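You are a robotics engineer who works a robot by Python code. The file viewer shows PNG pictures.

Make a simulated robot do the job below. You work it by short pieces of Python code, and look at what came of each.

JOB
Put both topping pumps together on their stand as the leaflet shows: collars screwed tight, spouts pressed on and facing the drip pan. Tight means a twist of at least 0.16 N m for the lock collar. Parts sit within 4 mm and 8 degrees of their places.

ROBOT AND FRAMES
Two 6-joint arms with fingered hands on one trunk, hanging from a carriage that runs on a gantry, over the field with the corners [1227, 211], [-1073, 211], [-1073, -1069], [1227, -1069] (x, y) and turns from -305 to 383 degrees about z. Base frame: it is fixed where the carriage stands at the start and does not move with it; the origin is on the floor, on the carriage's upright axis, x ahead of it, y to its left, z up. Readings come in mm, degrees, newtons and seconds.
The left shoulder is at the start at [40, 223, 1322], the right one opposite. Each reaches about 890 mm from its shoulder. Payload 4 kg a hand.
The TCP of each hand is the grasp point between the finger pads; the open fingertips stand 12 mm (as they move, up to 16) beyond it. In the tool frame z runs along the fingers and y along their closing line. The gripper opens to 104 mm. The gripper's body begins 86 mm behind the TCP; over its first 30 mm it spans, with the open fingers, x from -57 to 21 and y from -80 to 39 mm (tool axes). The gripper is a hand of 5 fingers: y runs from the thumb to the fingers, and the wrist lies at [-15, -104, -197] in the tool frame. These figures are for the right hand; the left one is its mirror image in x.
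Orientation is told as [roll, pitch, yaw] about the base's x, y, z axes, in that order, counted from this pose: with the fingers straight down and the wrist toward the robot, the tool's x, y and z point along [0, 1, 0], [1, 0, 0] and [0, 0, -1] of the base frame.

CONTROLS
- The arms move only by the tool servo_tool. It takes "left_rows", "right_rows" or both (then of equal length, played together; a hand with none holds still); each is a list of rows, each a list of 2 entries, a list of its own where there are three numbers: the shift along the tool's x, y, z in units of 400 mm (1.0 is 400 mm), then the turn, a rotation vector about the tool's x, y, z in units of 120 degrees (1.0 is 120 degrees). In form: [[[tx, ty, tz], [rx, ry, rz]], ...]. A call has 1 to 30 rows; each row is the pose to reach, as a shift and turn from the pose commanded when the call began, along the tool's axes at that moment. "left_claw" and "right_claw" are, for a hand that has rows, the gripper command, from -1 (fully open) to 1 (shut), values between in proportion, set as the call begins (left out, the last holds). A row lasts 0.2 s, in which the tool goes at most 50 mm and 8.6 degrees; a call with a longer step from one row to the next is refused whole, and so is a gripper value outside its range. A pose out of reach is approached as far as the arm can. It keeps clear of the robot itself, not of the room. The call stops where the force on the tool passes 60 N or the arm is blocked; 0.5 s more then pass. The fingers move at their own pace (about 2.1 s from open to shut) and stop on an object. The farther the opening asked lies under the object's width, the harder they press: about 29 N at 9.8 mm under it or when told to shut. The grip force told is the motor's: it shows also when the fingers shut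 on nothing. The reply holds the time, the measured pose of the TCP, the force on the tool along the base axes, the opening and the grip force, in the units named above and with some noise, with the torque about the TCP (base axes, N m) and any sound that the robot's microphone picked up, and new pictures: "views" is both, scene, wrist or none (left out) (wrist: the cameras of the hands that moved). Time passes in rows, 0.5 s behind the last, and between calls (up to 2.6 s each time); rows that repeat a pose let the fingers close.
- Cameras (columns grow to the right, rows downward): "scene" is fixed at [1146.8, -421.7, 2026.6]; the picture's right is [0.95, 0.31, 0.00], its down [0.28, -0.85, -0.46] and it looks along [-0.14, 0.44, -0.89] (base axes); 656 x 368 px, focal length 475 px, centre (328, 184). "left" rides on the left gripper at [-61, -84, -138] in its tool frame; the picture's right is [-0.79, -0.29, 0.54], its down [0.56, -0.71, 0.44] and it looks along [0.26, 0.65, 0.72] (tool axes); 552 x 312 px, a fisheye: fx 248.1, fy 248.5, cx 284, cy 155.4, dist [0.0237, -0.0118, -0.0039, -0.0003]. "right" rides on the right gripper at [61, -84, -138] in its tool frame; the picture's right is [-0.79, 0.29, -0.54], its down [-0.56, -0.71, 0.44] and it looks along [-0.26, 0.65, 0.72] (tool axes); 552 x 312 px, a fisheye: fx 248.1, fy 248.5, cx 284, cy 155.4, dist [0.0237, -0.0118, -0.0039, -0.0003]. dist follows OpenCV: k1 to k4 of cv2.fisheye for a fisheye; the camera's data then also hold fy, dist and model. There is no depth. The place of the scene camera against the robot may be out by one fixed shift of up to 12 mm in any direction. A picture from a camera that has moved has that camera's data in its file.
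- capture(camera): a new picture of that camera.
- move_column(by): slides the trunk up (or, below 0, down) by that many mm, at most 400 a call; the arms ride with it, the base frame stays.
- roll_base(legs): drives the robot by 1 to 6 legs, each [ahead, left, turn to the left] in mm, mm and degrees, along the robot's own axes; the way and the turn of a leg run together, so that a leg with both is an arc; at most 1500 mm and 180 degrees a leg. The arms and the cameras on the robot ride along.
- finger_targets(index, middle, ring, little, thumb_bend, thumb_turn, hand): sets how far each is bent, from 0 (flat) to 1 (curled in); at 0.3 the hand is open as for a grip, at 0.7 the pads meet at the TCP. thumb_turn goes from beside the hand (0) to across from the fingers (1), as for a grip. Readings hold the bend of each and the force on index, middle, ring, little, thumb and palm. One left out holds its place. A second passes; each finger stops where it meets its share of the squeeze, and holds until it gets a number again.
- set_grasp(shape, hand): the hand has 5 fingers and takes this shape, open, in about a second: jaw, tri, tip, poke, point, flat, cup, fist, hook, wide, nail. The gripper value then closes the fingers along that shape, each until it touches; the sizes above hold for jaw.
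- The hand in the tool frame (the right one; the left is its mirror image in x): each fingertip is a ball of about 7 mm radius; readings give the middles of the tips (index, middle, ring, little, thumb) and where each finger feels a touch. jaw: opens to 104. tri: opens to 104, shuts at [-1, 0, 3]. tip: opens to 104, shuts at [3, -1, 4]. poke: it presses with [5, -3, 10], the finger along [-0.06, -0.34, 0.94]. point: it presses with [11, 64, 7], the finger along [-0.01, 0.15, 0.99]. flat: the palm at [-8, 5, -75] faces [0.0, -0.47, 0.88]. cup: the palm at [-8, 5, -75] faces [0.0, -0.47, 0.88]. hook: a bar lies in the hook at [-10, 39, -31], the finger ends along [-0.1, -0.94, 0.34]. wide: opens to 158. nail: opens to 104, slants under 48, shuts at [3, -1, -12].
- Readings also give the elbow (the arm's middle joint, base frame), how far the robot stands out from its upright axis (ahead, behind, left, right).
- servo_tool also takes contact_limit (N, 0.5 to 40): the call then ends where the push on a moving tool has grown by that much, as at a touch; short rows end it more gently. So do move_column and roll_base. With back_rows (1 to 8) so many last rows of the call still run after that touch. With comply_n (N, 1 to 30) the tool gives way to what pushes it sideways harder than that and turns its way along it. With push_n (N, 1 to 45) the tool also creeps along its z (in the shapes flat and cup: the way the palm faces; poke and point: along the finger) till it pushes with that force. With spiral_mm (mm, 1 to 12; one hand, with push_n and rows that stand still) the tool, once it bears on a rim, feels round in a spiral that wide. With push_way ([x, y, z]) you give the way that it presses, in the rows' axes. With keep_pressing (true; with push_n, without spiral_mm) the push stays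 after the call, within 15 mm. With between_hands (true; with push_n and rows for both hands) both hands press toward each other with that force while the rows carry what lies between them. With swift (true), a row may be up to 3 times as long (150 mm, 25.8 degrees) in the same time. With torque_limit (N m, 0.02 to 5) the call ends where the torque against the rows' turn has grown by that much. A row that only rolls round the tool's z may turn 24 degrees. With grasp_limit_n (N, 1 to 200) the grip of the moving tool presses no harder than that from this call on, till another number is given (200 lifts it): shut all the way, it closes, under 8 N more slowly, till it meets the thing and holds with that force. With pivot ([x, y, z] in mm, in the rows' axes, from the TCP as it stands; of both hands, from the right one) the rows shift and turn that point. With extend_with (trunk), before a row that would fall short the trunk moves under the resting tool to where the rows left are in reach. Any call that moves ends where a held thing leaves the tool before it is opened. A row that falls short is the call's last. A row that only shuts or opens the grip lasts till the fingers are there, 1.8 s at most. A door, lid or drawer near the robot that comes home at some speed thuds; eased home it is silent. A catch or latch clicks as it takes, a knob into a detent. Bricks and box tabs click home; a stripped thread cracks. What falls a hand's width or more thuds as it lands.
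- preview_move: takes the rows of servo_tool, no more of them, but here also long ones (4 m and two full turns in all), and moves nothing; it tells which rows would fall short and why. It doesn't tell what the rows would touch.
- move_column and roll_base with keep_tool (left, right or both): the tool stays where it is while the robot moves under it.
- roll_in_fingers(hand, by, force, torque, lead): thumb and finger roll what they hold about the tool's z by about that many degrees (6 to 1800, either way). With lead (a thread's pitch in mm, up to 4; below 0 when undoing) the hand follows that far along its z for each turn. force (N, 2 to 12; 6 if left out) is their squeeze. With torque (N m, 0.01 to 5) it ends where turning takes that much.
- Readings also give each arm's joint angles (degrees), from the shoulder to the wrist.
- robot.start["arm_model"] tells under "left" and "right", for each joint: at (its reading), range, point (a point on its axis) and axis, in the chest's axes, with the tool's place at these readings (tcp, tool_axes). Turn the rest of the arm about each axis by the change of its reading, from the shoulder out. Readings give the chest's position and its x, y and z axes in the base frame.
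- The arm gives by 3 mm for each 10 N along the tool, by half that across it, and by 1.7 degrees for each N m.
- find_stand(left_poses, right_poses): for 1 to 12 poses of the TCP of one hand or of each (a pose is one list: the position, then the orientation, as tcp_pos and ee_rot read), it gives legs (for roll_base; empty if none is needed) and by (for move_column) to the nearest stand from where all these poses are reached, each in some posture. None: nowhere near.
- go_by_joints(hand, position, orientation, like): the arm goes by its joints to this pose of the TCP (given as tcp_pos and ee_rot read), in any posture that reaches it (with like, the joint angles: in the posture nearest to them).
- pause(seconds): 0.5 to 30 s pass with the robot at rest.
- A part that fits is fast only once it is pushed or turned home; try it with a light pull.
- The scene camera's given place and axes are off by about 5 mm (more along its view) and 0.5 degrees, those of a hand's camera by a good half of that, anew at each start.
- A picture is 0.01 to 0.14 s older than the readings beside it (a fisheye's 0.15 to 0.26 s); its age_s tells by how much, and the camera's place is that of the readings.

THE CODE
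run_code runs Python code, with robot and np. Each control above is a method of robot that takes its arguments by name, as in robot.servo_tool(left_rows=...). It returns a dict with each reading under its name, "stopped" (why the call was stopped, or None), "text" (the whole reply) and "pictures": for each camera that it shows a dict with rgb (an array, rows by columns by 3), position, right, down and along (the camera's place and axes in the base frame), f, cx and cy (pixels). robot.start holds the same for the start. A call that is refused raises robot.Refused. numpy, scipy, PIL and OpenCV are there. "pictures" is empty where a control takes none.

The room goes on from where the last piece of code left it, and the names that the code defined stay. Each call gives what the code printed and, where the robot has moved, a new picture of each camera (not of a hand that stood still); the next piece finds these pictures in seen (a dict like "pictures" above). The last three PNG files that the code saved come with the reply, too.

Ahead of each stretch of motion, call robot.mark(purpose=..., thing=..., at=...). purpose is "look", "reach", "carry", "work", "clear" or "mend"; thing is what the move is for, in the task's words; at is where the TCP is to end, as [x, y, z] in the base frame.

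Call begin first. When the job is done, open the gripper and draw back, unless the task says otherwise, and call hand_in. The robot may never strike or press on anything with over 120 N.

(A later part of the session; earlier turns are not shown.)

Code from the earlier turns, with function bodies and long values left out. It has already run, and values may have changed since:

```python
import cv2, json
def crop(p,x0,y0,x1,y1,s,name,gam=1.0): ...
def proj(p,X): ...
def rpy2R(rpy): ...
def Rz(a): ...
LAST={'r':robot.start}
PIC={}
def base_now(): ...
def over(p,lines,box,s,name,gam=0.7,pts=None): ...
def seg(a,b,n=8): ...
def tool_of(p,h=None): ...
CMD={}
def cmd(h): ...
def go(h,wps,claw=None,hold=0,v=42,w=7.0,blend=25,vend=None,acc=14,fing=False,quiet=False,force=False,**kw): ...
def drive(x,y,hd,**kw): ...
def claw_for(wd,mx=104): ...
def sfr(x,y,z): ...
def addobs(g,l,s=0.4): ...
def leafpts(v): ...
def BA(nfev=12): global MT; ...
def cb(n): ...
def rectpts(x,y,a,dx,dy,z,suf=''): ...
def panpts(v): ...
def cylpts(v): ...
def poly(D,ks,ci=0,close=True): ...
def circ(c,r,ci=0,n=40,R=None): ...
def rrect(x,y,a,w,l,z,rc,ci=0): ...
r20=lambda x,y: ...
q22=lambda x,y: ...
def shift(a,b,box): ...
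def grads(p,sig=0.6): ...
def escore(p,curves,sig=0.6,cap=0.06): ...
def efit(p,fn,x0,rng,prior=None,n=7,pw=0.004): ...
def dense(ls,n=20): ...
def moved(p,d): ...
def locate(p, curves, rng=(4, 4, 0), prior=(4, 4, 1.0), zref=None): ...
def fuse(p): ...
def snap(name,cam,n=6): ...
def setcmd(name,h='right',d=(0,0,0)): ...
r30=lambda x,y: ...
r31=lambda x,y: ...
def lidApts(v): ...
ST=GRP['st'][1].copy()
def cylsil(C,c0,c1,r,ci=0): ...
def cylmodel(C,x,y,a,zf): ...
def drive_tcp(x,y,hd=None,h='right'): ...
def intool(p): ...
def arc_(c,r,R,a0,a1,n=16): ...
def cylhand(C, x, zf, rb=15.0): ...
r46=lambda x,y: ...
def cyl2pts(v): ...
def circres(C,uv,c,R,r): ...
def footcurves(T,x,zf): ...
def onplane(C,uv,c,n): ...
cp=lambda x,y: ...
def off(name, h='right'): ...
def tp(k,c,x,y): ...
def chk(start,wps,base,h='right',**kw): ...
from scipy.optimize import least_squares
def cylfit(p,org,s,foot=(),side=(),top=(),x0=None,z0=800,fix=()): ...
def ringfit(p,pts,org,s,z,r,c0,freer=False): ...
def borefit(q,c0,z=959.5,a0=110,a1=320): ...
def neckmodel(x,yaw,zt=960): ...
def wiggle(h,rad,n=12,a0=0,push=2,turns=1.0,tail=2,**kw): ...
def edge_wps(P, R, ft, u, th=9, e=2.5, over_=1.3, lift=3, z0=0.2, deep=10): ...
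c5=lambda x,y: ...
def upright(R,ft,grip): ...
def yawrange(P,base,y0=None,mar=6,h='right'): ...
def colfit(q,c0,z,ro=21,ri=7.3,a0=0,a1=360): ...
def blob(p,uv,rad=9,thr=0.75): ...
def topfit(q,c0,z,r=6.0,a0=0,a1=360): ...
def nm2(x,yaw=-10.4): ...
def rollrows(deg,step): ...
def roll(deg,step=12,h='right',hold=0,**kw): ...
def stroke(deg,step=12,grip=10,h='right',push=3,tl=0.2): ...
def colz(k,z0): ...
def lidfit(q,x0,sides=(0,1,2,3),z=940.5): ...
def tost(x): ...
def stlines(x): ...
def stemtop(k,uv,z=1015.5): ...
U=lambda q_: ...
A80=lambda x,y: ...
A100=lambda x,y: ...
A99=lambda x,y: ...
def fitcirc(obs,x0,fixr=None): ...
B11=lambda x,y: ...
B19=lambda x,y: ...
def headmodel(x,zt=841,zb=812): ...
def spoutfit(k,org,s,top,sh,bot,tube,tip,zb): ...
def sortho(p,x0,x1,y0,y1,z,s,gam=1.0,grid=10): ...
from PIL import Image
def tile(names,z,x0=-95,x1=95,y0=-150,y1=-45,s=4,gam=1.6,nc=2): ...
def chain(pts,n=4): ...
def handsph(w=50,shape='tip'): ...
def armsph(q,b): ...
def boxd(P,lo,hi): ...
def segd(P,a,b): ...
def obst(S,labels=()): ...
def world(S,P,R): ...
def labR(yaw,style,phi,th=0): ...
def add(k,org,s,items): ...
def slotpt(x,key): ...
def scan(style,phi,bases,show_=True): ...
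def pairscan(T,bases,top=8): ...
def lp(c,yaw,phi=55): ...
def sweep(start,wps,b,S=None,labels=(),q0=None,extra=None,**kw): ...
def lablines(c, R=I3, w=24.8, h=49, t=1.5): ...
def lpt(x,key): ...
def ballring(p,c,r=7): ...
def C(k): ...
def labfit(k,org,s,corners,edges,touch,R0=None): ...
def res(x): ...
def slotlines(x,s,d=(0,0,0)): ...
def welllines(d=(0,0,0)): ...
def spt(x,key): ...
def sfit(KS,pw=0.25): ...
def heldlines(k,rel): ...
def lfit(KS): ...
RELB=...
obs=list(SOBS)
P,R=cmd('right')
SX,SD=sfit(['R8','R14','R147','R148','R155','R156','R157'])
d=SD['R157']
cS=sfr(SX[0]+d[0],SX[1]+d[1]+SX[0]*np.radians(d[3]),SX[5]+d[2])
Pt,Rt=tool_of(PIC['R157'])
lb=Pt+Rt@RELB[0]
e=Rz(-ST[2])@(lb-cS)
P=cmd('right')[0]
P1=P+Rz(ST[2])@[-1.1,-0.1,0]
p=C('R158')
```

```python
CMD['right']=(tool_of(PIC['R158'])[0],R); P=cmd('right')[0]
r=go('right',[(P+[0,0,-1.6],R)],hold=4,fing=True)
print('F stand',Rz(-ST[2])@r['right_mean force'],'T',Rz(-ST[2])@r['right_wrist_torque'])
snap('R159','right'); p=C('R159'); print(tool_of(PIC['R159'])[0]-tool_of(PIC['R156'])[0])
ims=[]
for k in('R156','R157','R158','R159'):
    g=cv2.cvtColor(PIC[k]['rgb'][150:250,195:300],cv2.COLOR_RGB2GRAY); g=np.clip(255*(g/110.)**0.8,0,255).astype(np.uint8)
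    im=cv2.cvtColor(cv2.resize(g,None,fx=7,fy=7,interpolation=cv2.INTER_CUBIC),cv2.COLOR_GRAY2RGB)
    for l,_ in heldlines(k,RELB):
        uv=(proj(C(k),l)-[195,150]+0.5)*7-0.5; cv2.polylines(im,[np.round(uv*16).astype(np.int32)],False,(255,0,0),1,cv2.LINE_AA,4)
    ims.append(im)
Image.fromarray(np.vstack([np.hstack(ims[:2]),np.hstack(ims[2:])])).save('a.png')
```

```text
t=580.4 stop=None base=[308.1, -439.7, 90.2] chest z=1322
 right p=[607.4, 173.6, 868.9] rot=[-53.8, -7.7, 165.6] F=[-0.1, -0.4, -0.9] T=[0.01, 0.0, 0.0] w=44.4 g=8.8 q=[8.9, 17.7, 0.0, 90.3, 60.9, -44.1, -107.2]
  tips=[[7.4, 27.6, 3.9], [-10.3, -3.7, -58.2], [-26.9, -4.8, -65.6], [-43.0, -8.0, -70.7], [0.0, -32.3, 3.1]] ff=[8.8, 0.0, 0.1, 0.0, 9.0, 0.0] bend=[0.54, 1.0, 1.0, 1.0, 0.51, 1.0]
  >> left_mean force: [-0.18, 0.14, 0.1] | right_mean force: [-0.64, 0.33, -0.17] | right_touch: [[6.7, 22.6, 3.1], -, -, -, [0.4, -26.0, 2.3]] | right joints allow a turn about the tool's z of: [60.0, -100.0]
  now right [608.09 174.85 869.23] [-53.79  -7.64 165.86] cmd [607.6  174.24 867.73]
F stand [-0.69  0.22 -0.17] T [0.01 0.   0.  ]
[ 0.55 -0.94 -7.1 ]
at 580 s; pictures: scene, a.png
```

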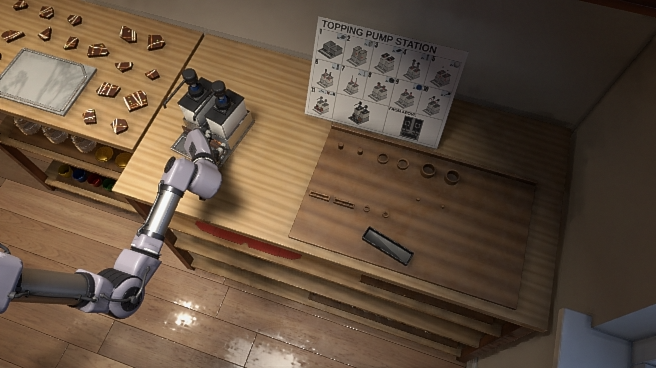

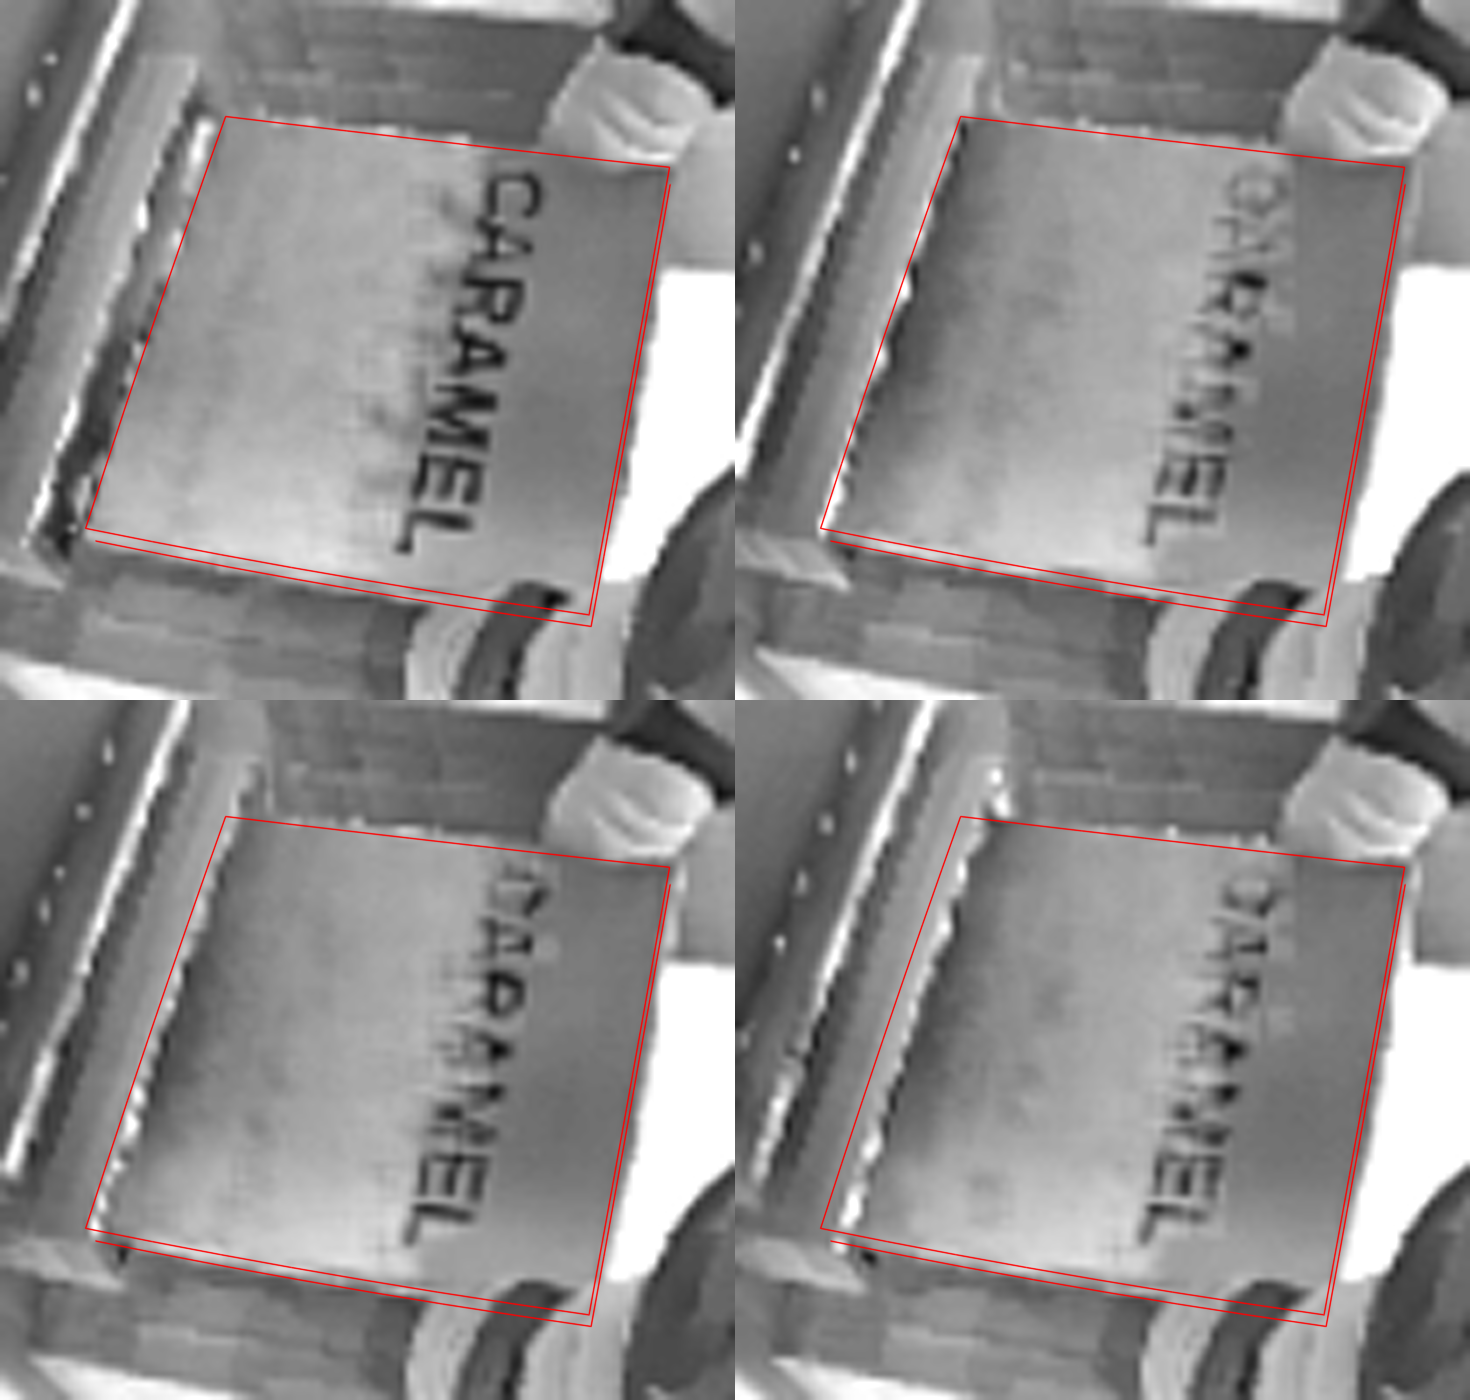

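```python
P=cmd('right')[0]; P1=P+Rz(ST[2])@[-0.55,0,0]
r=go('right',[(P1+[0,0,-1],R),(P1+[0,0,-9.8],R)],v=3.5,acc=2,blend=0.5,vend=1.2,hold=2,contact_limit=4,fing=True)
snap('R160','right'); p=C('R160'); print(tool_of(PIC['R160'])[0]-tool_of(PIC['R156'])[0])
over(p,heldlines('R160',RELB),(170,140,300,312),7,'b.png',0.7)
```

```text
t=582.0 stop=None base=[308.1, -439.7, 90.2] chest z=1322
 right p=[606.8, 173.1, 858.7] rot=[-53.8, -7.7, 165.6] F=[0.4, 0.1, -0.3] T=[-0.03, -0.02, 0.01] w=44.4 g=8.6 q=[8.9, 17.3, 0.0, 88.9, 61.9, -43.4, -109.1]
  tips=[[7.4, 27.6, 3.9], [-10.3, -3.7, -58.2], [-26.9, -4.8, -65.6], [-43.0, -8.0, -70.7], [0.0, -32.3, 3.1]] ff=[8.9, 0.0, 0.0, 0.0, 8.9, 0.0] bend=[0.54, 1.0, 1.0, 1.0, 0.51, 1.0]
  >> left_mean force: [-0.03, 0.11, -0.29] | right_mean force: [0.06, -0.04, -0.3] | right_touch: [[6.6, 23.3, 4.4], -, -, -, [0.8, -26.2, 2.3]] | right joints allow a turn about the tool's z of: [220.0, -100.0]
  now right [607.27 173.37 859.42] [-53.85  -7.79 165.89] cmd [607.05 174.33 857.93]
[ -0.15  -1.93 -17.1 ]
at 582 s; pictures: scene, right, b.png
```

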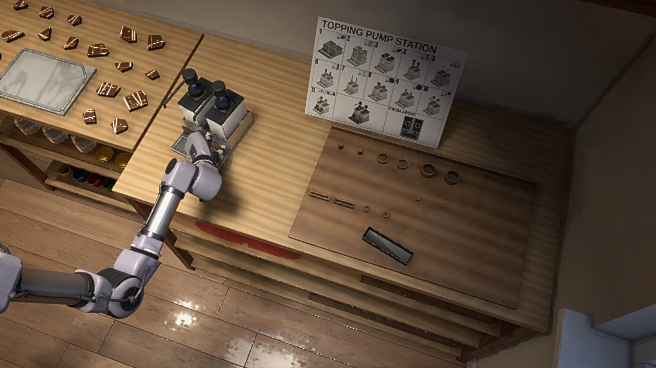

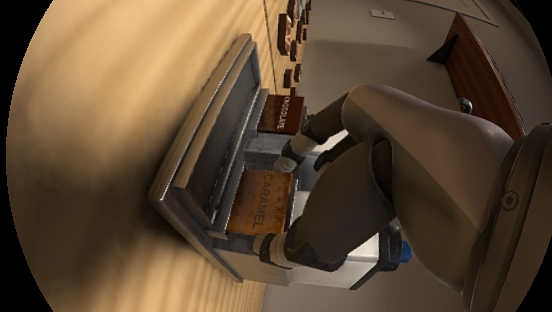

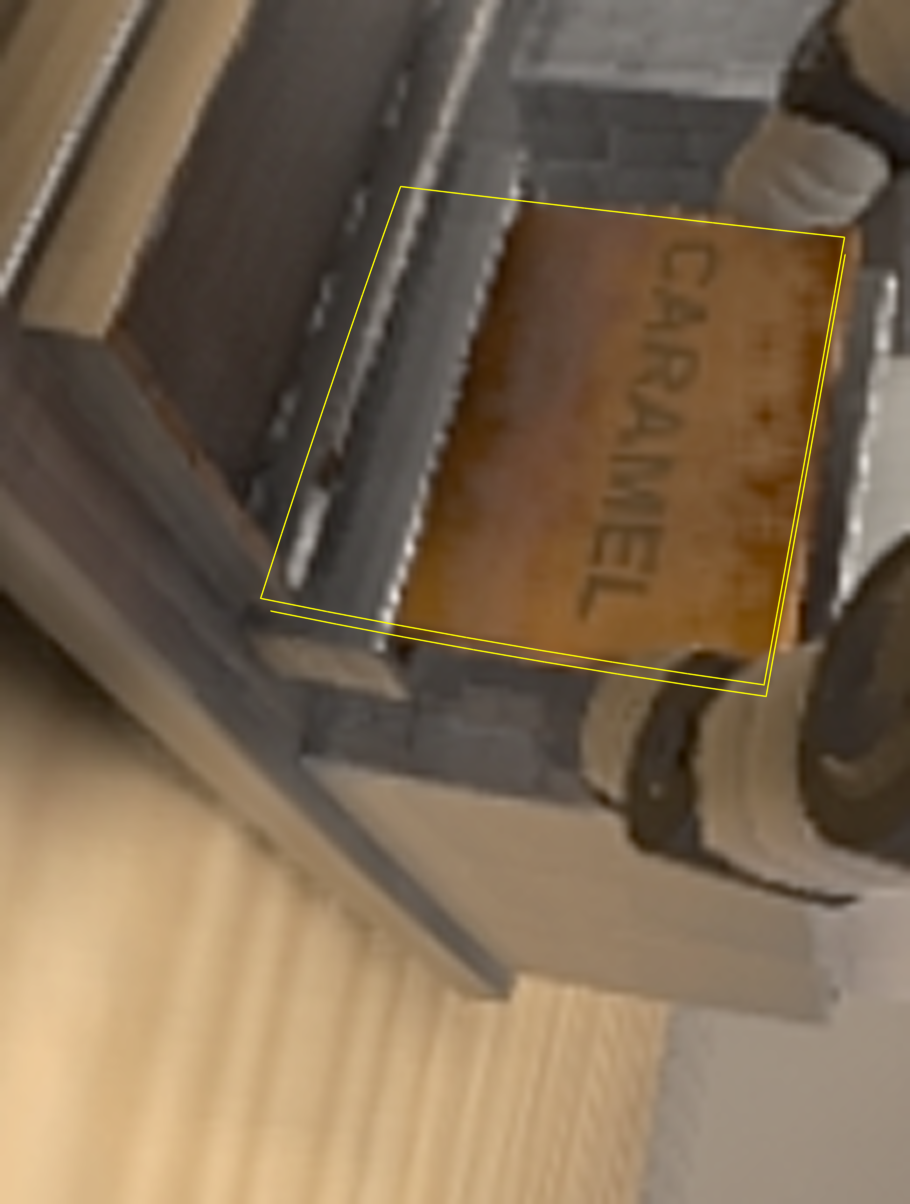

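```python
P=cmd('right')[0]
r=go('right',[(P+[0,0,-1.5],R)],hold=2,fing=True)
print('F stand',Rz(-ST[2])@r['right_mean force'])
snap('R161','right'); p=C('R161')
over(p,heldlines('R161',RELB),(170,140,310,260),7,'b.png',0.7)
```

```text
t=582.7 stop=None base=[308.1, -439.7, 90.2] chest z=1322
 right p=[606.9, 173.2, 858.1] rot=[-53.9, -7.6, 165.7] F=[-0.1, 0.4, 0.2] T=[-0.02, 0.02, 0.01] w=44.4 g=8.4 q=[9.1, 17.2, 0.0, 88.6, 62.0, -43.4, -109.3]
  tips=[[7.4, 27.6, 3.9], [-10.3, -3.7, -58.2], [-26.9, -4.8, -65.6], [-43.0, -8.0, -70.7], [0.0, -32.3, 3.1]] ff=[8.8, 0.0, 0.0, 0.1, 8.8, 0.0] bend=[0.54, 1.0, 1.0, 1.0, 0.51, 1.0]
  >> left_mean force: [-0.23, 0.01, -0.19] | right_mean force: [0.23, -0.12, 0.71] | right_touch: [[7.1, 24.0, 5.0], -, -, -, [0.1, -26.3, 3.1]] | right joints allow a turn about the tool's z of: [220.0, -100.0]
  now right [607.37 175.97 859.14] [-53.83  -7.78 165.75] cmd [607.05 174.33 856.43]
F stand [ 0.25 -0.08  0.71]
at 583 s; pictures: scene, b.png
```

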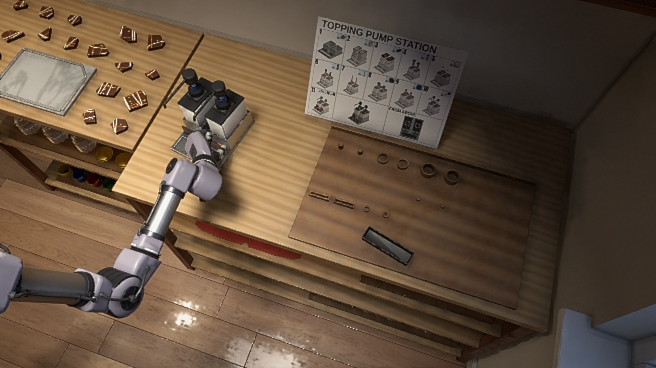

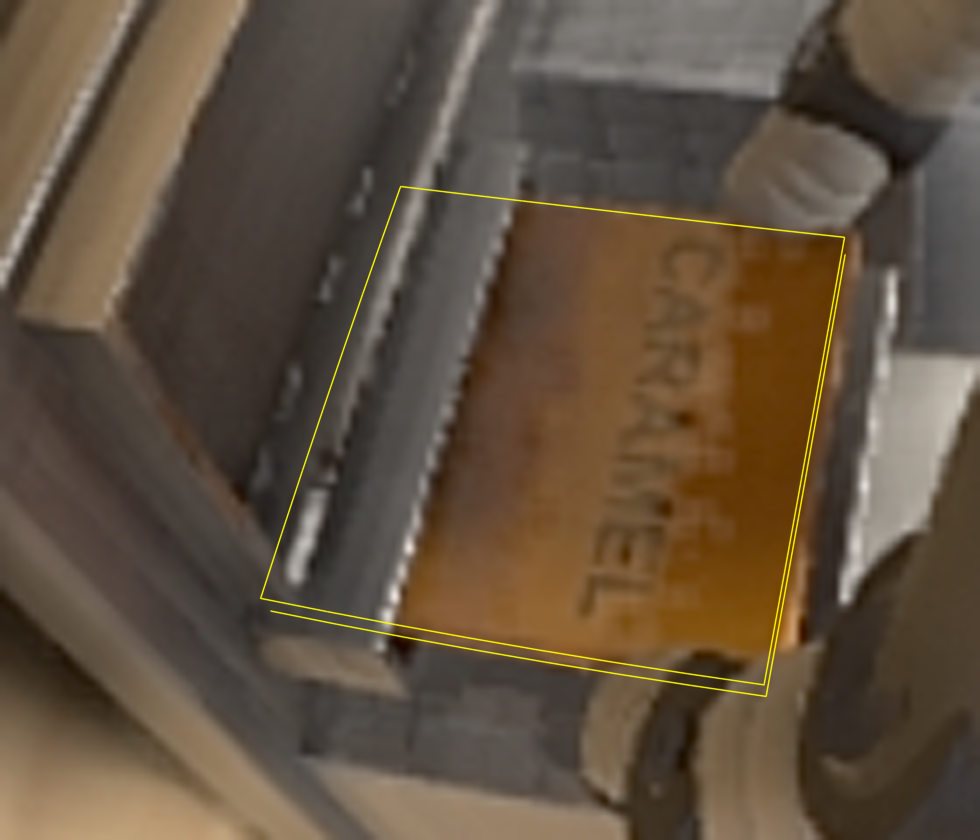

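```python
P,R=cmd('right'); back=P-R[:,2]*50
robot.mark(purpose='clear',thing='caramel label',at=[float(v) for v in back])
r=go('right',[(P+[0,0,0.3],R)],claw=claw_for(61),hold=2,fing=True)
snap('R162','right'); p=C('R162')
over(p,heldlines('R162',RELB),(170,80,310,260),6,'a.png',0.7)
crop(PIC['R137'],10,55,150,215,7,'b.png',0.5)
crop(PIC['R130'],30,0,185,100,7,'c.png',0.5)
```

```text
t=584.5 stop=None base=[308.1, -439.7, 90.2] chest z=1322
 right p=[609.2, 174.4, 858.3] rot=[-53.8, -7.7, 165.7] F=[-0.9, -0.3, 0.4] T=[0.03, -0.02, 0.03] w=62.0 g=0.1 q=[9.0, 17.4, 0.0, 88.6, 62.2, -43.4, -109.3]
  tips=[[9.2, 37.4, 4.5], [-10.0, -3.9, -47.6], [-26.7, -7.5, -56.6], [-42.3, -8.9, -61.7], [-0.6, -39.5, 3.3]] ff=[0.0, 0.0, 0.0, 0.0, 0.0, 0.0] bend=[0.47, 0.93, 0.95, 0.96, 0.46, 1.0]
  >> left_mean force: [-0.07, 0.1, -0.16] | right_mean force: [0.16, -0.01, -0.36] | right joints allow a turn about the tool's z of: [220.0, -100.0]
  now right [608.19 174.16 857.65] [-53.8   -7.7  165.75] cmd [607.05 174.33 856.73]
at 585 s; pictures: scene, right, a.png, b.png, c.png
```

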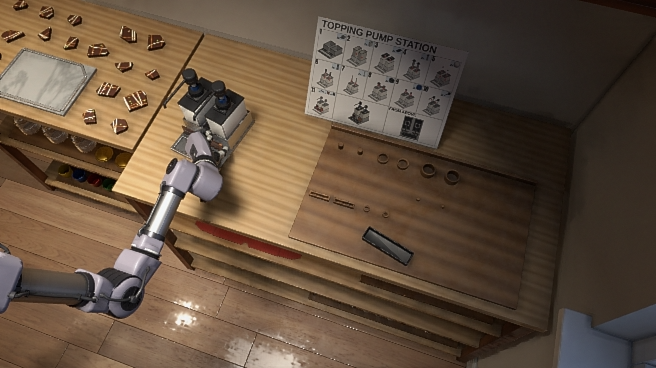

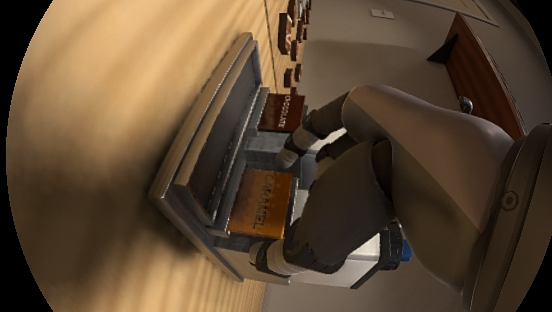

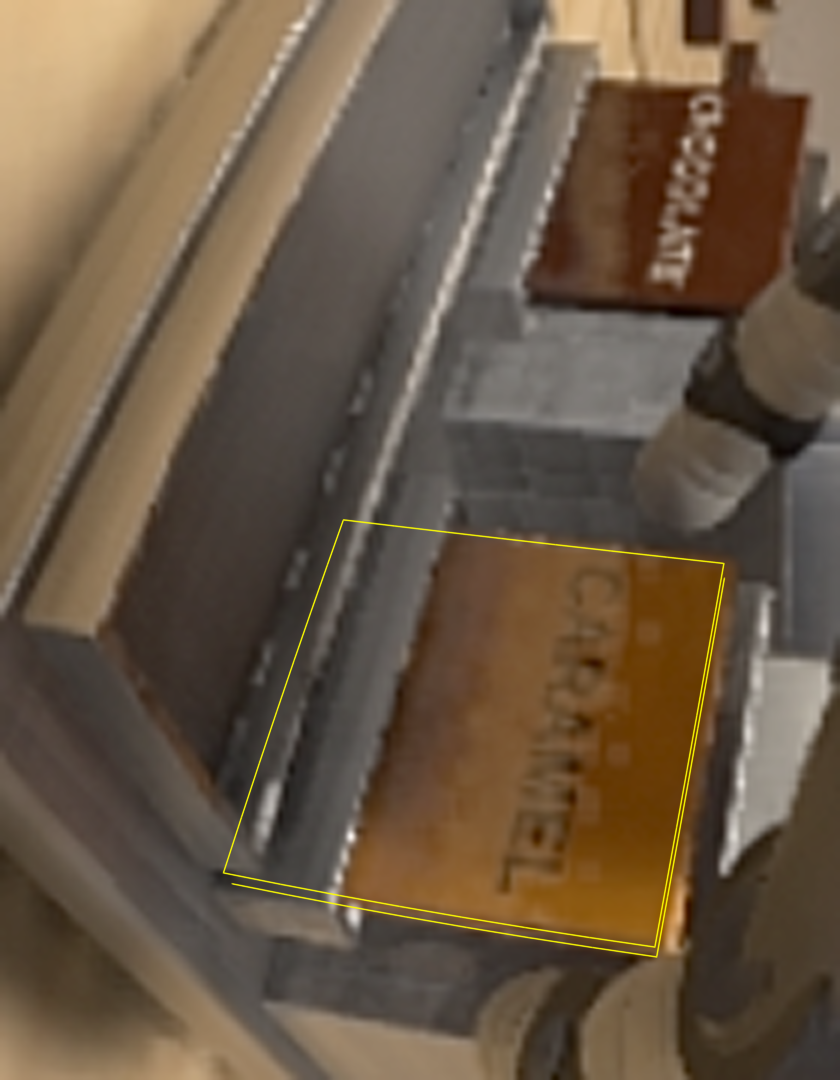

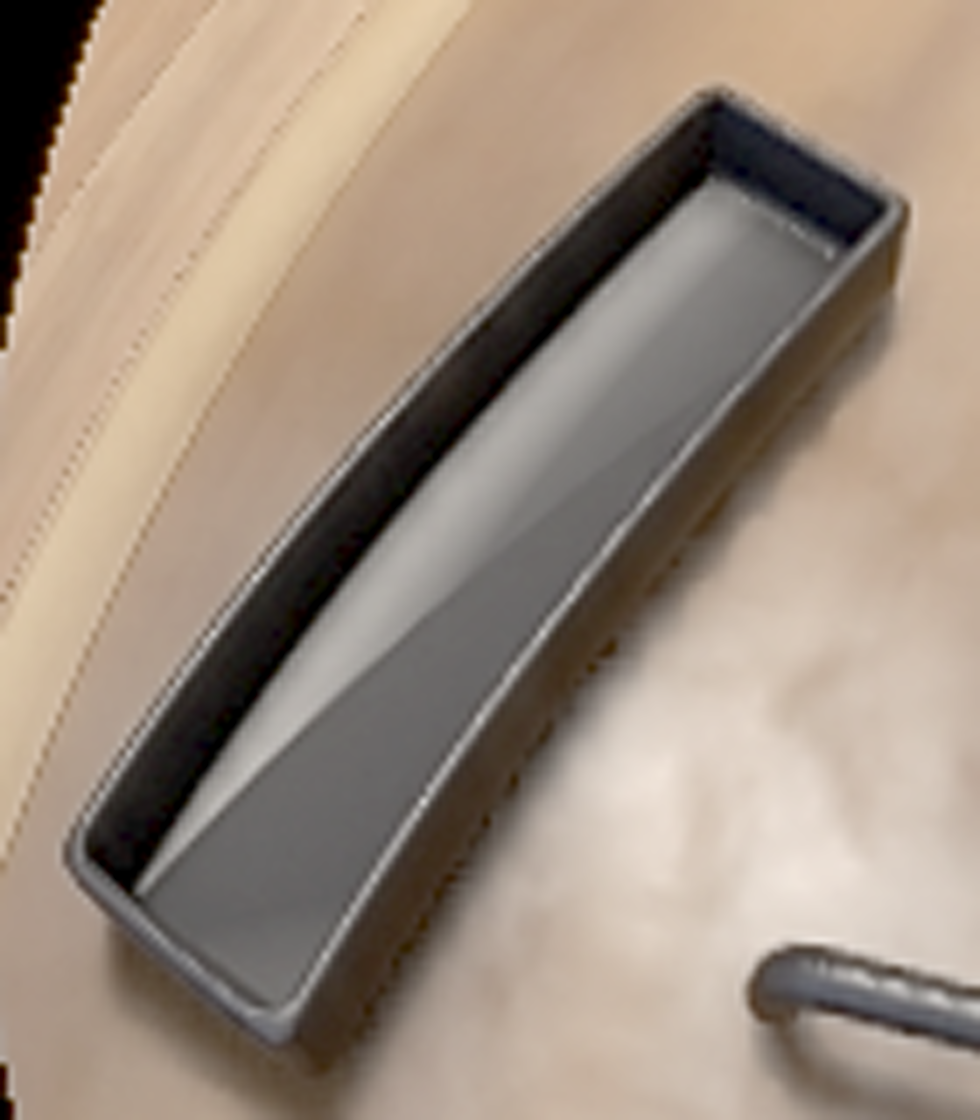

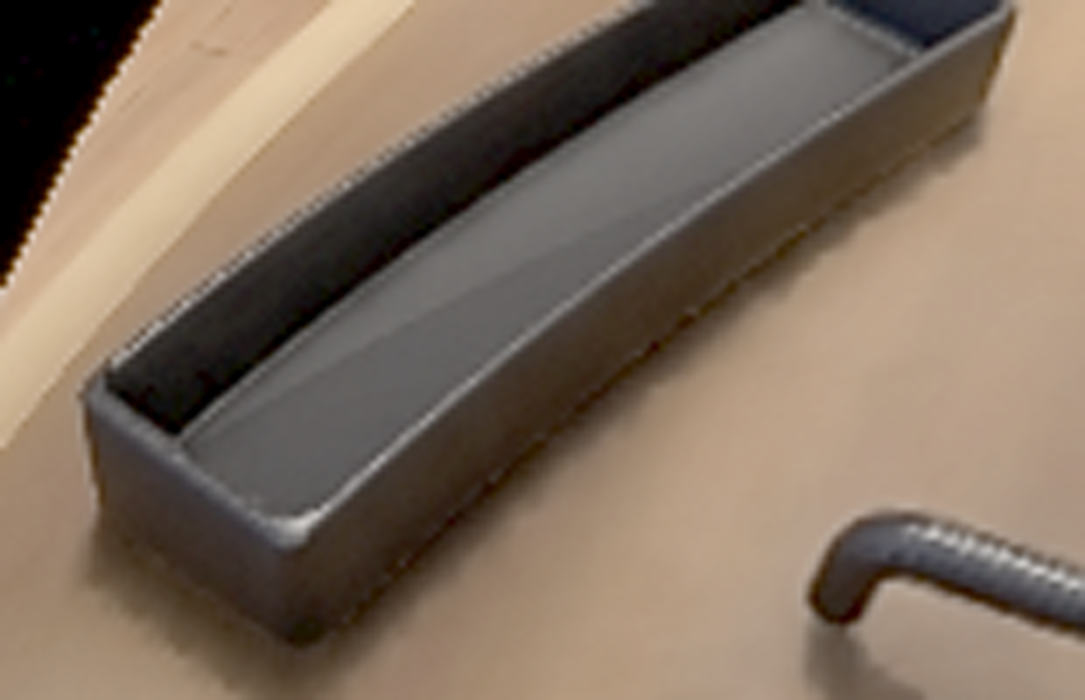

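```python
SOBS=list(obs); obs=[]
add('R137',(10,55),7,[((716,78),(-1,-1,'ot')),((915,205),(-1,1,'ot')),((290,1048),(1,1,'ot')),((58,858),(1,-1,'ot')),((714,100),(-1,-1,'it')),((884,207),(-1,1,'it')),((288,1010),(1,1,'it')),((84,855),(1,-1,'it')),((712,178),(-1,-1,'ib')),((897,288),(-1,1,'ob'))])
add('R130',(30,0),7,[((78,392),(1,-1,'ot')),((298,553),(1,1,'ot')),((1022,3),(-1,1,'ot')),((300,652),(1,1,'ob')),((980,108),(-1,1,'ob')),((100,520),(1,-1,'ob')),((108,372),(1,-1,'it')),((298,515),(1,1,'it'))])
def ppt(x,key):
    cx,cy,yaw,l,w,H,t,fl=x[:8]; e,f,kind=key
    a,b,z={'ot':(l,w,H),'ob':(l,w,0),'it':(l-t,w-t,H),'ib':(l-t,w-t,fl)}[kind]
    return np.array([cx,cy,812])+Rz(yaw)@[e*a,f*b,z]
def pfit(KS):
    def res(x):
        o=[]
        for k,uv,key in obs:
            j=8+3*KS.index(k); o+=list(proj(C(k),ppt(x,key)+x[j:j+3])[0]-uv)
        return o+list(x[8:]*0.3)
    s_=least_squares(res,[1166,42,-15,68.6,18.7,18,2,2]+[0]*(3*len(KS))); print(np.round(s_.x,2),np.sqrt(np.mean(s_.fun**2))); return s_.x
PX=pfit(['R137','R130'])
def panlines(c,R,l=None,w=None,H=None,ci=0):
    l=l or PX[3]; w=w or PX[4]; H=H or PX[5]; V=lambda e,f,z:np.array(c)+R@[e*l,f*w,z]; cs=[(-1,-1),(1,-1),(1,1),(-1,1)]
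    return [(seg(V(*cs[i],z),V(*cs[(i+1)%4],z)),ci) for i in range(4) for z in(0,H)]+[(seg(V(*cs[i],0),V(*cs[i],H)),ci) for i in range(4)]
over(C('R154'),panlines([PX[0],PX[1],812],Rz(PX[2])),(10,220,130,312),8,'a.png',0.45)
over(C('R19'),panlines([PX[0],PX[1],812],Rz(PX[2])),(40,130,220,290),6,'b.png',0.45)
```

```text
[1165.73   41.38  -14.6    69.04   19.24   18.62    2.77    2.1     0.7     1.04    0.52   -0.71   -1.04   -0.38] 0.6244083422743226
at 585 s; pictures: a.png, b.png
```

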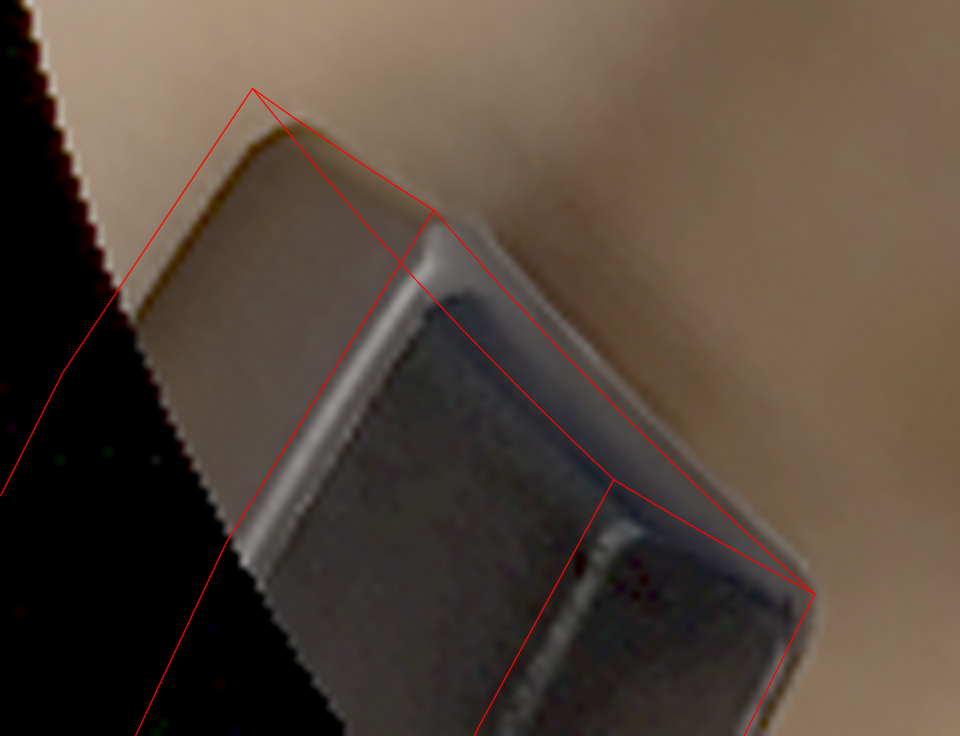

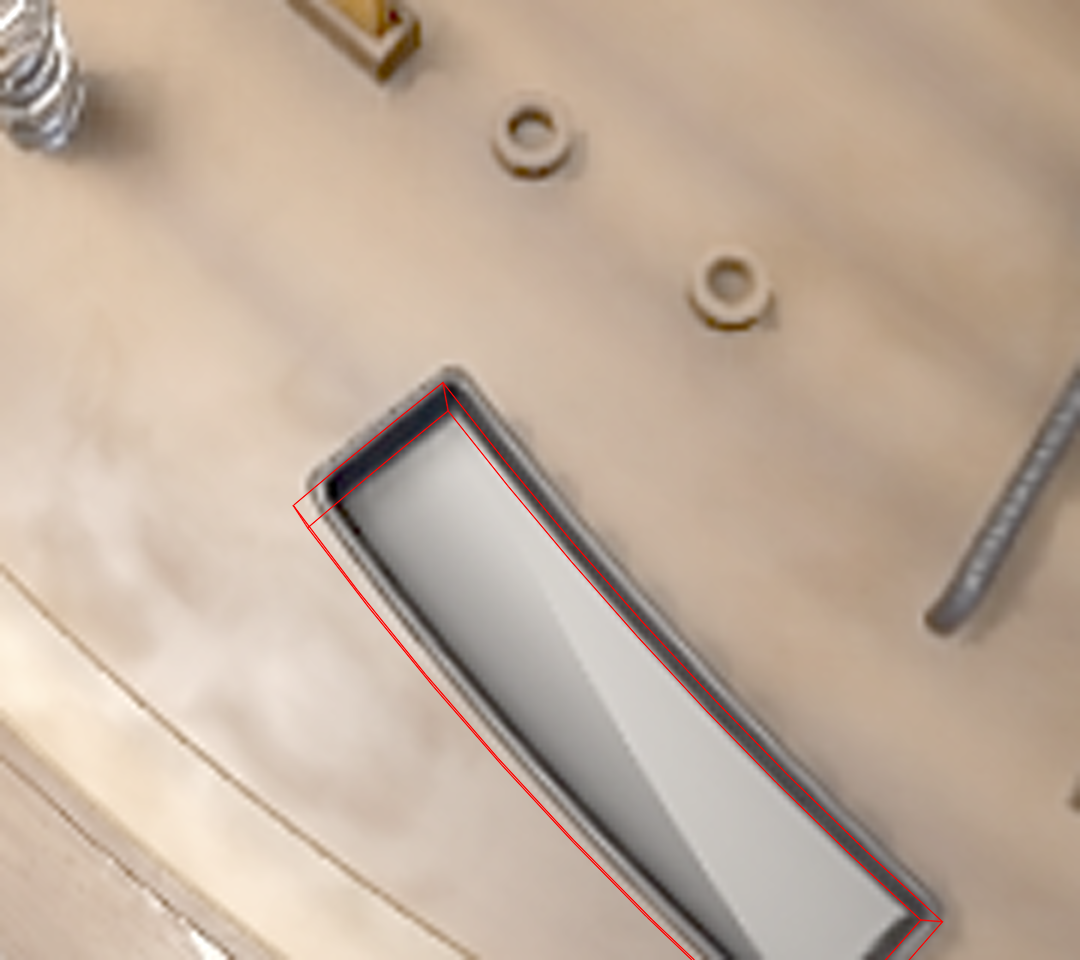

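```python
PC=np.array([1166.3,42.5,812.]); PY=-14.7; PL,PW,PH=69.0,19.2,19.3
def pangrip(c,yaw,dz=0):
    # pinch the middle of the front wall, ball centres 5 mm under the top
    R=rpy2R([0,0,yaw+90]); w=np.array(c)+Rz(yaw)@[0,-PW+1.3,PH-5+dz]; return w-R@[-1,-0.5,3.5],R
HT=handsph(16,'tri')
PG,RG=pangrip(PC,PY); PP,RP=pangrip(sfr(0,-111.9,812.9),ST[2]); print(PG,PP)
P,R=cmd('right'); back=P-R[:,2]*52
sweep((P,R),[(back,R)],base_now(),handsph(62),labels=[-46])
for b in [(800,-480,90,1322),(810,-510,90,1322),(780,-500,90,1322)]:
    b=np.array(b,float); st=(back+np.r_[b[:2]-base_now()[:2],0],R)
    q=sweep(st,[(PG+[-12,12,62],rpy2R([-8,0,95])),(PG+[0,0,36],RG)],b,handsph(60,'tri'))
    d=np.r_[(PP+Rz(ST[2])@[5,-35,0]-PG)[:2],0]
    sweep((PG+d+[0,0,28],RG),[(PP+[0,0,14],RP),(PP,RP),(PP+[0,0,25],RP),(PP+Rz(ST[2])@[20,-90,70],RP)],b+[d[0],d[1],0,0],HT,labels=[-46,46],q0=q)
```

```text
[1160.92   25.92  829.8 ] [554.   131.13 830.7 ]
rows 4 err 0.0 mar 40 step 6 1..9 17..19 88..102 56..61 -44..-43 -109..-99 {'index-jar': 19, 'index-plate': 31, 'index-lab-46': 18, 'thumb-jar': 20, 'thumb-plate': 28, 'curled-jar': 26}
rows 18 err 0.0 mar 34 step 10 0..7 11..19 102..107 2..56 -74..-44 -100..18 {}
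rows 8 err 0.0 mar 26 step 7 -5..10 12..21 94..118 1..10 -76..-67 11..19 {'index-plate': 12, 'middle-plate': 12, 'index-table': 33, 'index-lab-46': 19, 'index-lab46': 32, 'thumb-plate': 18, 'thumb-table': 35, 'middle-table': 33, 'middle-lab-46': 31, 'middle-lab46': 20, 'curled-lab46': 27, 'index-jar': 32, 'middle-jar': 32, 'palm-spout': 24}
rows 18 err 0.0 mar 31 step 10 1..12 8..19 97..105 -0..56 -73..-45 -100..16 {}
rows 8 err 0.0 mar 31 step 8 1..15 9..16 87..113 -1..7 -78..-66 10..16 {'index-plate': 12, 'middle-plate': 12, 'index-table': 33, 'index-lab-46': 19, 'index-lab46': 32, 'thumb-plate': 18, 'thumb-table': 35, 'middle-table': 33, 'middle-lab-46': 31, 'middle-lab46': 20, 'curled-lab46': 27, 'index-jar': 32, 'middle-jar': 32, 'palm-spout': 24}
rows 18 err 0.0 mar 36 step 10 1..10 13..19 98..105 5..56 -73..-44 -100..17 {}
rows 8 err 0.0 mar 30 step 8 -2..13 14..24 88..114 4..13 -75..-65 10..19 {'index-plate': 12, 'middle-plate': 12, 'index-table': 33, 'index-lab-46': 19, 'index-lab46': 32, 'thumb-plate': 18, 'thumb-table': 35, 'middle-table': 33, 'middle-lab-46': 31, 'middle-lab46': 20, 'curled-lab46': 27, 'index-jar': 32, 'middle-jar': 32, 'palm-spout': 24}
at 585 s; pictures: none, as the robot has not moved
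```

```python
r=go('right',[(back,R)],v=26,acc=12,hold=1,quiet=True)
snap('R163','right')
if not r['stopped']:
    robot.mark(purpose='reach',thing='drip pan',at=[float(v) for v in PG])
    r=drive(790,-500,90)
if not r['stopped']:
    r=robot.set_grasp(shape='tri',hand='right'); LAST['r']=r
    wps=[(PG+[-12,12,62],rpy2R([-8,0,95])),(PG+[0,0,36],RG)]
    sweep(cmd('right'),wps,base_now(),handsph(60,'tri'))
    r=go('right',wps,claw=claw_for(18),hold=2,fing=True)
    snap('R164','right'); p=C('R164'); print(off('R164'))
    over(p,panlines(PC,Rz(PY),PL,PW,PH),(100,40,440,312),4,'a.png',0.55)
```

```text
t=588.8 stop=None base=[783.6, -500.0, 89.4] chest z=1322
 right p=[1084.2, 66.6, 888.8] rot=[-53.8, -7.7, 165.2] F=[-0.3, -0.3, -0.6] T=[0.0, -0.03, -0.03] w=62.0 g=0.1 q=[1.0, 19.4, 0.0, 102.4, 56.9, -44.2, -99.6]
rows 18 err 0.0 mar 35 step 10 1..11 12..19 97..105 4..57 -73..-44 -99..16 {}
t=593.9 stop=None base=[784.0, -500.1, 89.4] chest z=1322
 right p=[1161.3, 25.4, 864.8] rot=[0.1, -0.3, 75.0] F=[0.3, -0.7, 1.1] T=[0.0, -0.01, -0.06] w=18.8 g=0.0 q=[8.8, 13.3, 0.0, 97.2, 3.4, -70.0, 16.7]
  tips=[[7.0, 16.4, 4.5], [-10.0, 16.2, 3.7], [-26.7, -7.2, -55.4], [-42.3, -8.9, -61.7], [-0.2, -16.3, 2.7]] ff=[0.0, 0.0, 0.0, 0.0, 0.1, 0.0] bend=[0.63, 0.63, 0.95, 0.96, 0.62, 1.0]
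  >> left_mean force: [-0.03, 0.0, 0.26] | right_mean force: [0.26, -0.44, -0.21] | right joints allow a turn about the tool's z of: [160.0, -140.0]
  now right [1161.41   26.83  865.4 ] [ 0.18 -0.26 75.08] cmd [1160.92   25.92  865.8 ]
[-0.44 -0.19  0.7 ]
at 594 s; pictures: scene, right, left, a.png
```

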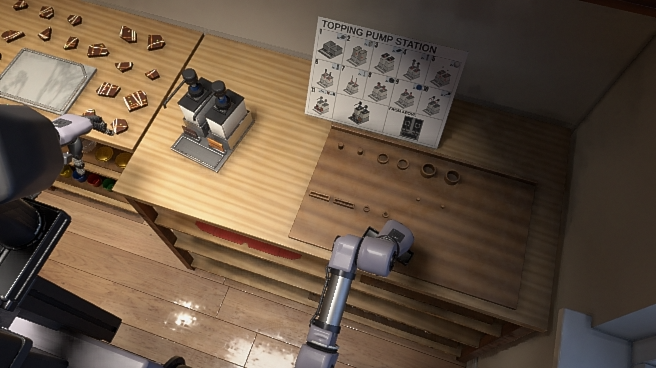

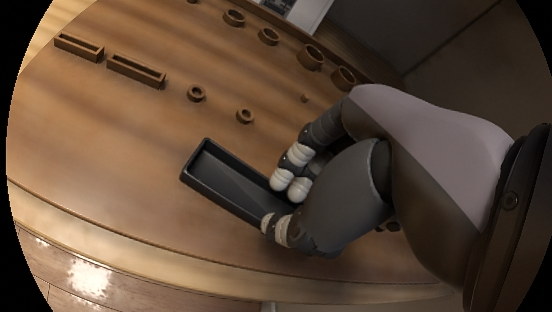

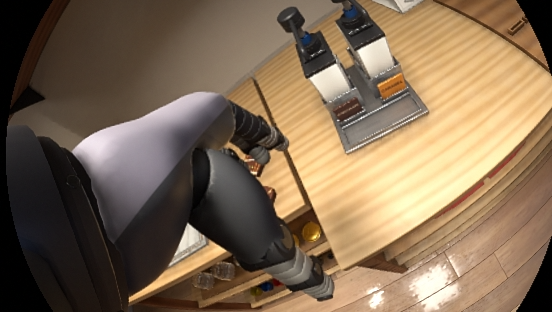

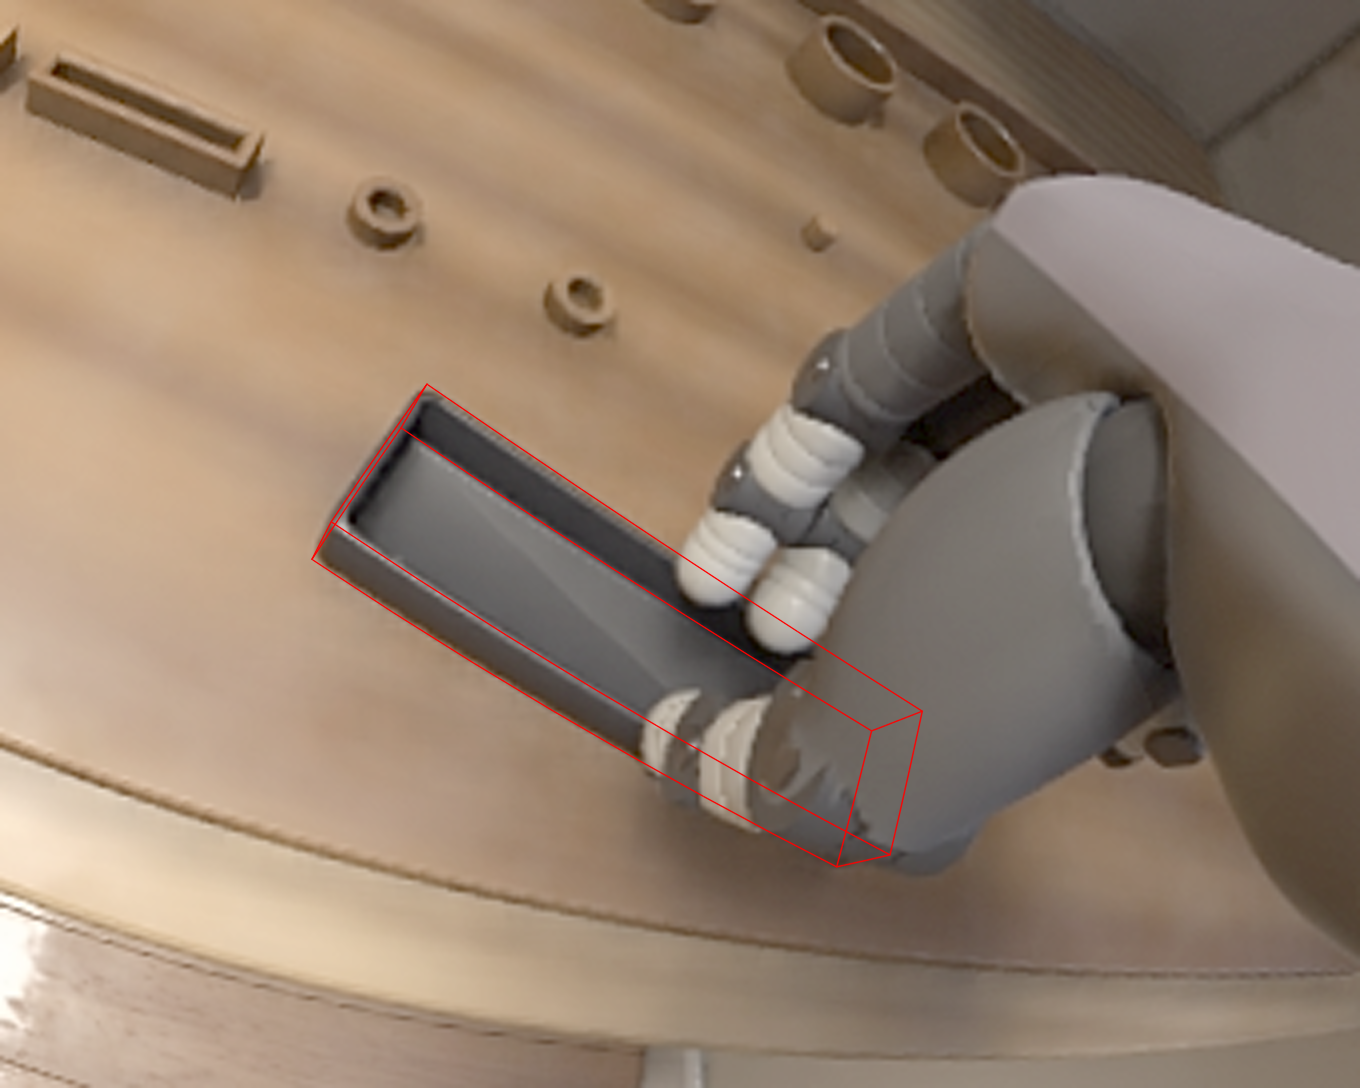

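```python
snap('L164','left'); crop(PIC['L164'],260,0,450,170,6,'b.png',0.8)
P,R=cmd('right')
r=go('right',[(P+[-0.3,-0.3,-36.3],R)],hold=1,v=18,acc=8,fing=True)
snap('R165','right')
if not r['stopped'] and np.linalg.norm(r['right_contact_force'])<3:
    r=go('right',[],claw=1,hold=3,grasp_limit_n=16,fing=True)
    snap('R166','right'); p=C('R166')
    over(p,panlines(PC,Rz(PY),PL,PW,PH),(140,90,340,290),6,'a.png',0.55)
```

```text
t=595.2 stop=None base=[784.0, -500.1, 89.4] chest z=1322
 right p=[1160.8, 25.1, 829.2] rot=[0.0, -0.3, 75.1] F=[0.1, -0.7, 0.3] T=[0.01, -0.03, 0.01] w=18.9 g=0.2 q=[8.0, 12.1, 0.0, 91.7, 2.3, -63.6, 16.4]
  tips=[[7.0, 16.4, 4.5], [-10.0, 16.2, 3.7], [-26.7, -7.2, -55.4], [-42.3, -8.9, -61.7], [-0.2, -16.3, 2.7]] ff=[0.0, 0.2, 0.1, 0.0, 0.1, 0.0] bend=[0.63, 0.63, 0.95, 0.96, 0.62, 1.0]
  >> right joints allow a turn about the tool's z of: [140.0, -120.0]
  now right [1160.85   25.7   828.48] [ 0.24 -0.23 75.16] cmd [1160.62   25.62  829.5 ]
t=597.0 stop=None base=[784.0, -500.1, 89.4] chest z=1322
 right p=[1160.9, 25.3, 829.4] rot=[0.1, -0.3, 75.1] F=[0.0, 0.8, -0.5] T=[0.02, 0.03, 0.02] w=0.1 g=15.7 q=[8.0, 12.1, 0.0, 91.7, 2.3, -63.6, 16.4]
  tips=[[5.7, 6.2, 4.0], [-9.4, 4.7, 3.0], [-26.8, -5.8, -63.5], [-41.9, -8.7, -68.2], [1.0, -7.3, 1.9]] ff=[7.7, 6.6, 0.0, 0.0, 14.4, 0.0] bend=[0.7, 0.71, 1.0, 1.0, 0.7, 1.0]
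  >> left_mean force: [0.16, -0.1, 0.14] | right_mean force: [-0.06, 0.11, 0.03] | right_touch: [[6.4, 2.1, 4.7], [-9.5, 1.3, 3.1], -, -, [0.7, -1.9, 4.0]] | right joints allow a turn about the tool's z of: [140.0, -120.0]
  now right [1160.93   25.96  828.7 ] [ 0.25 -0.25 75.17] cmd [1160.62   25.62  829.5 ]
at 597 s; pictures: scene, right, b.png, a.png
```

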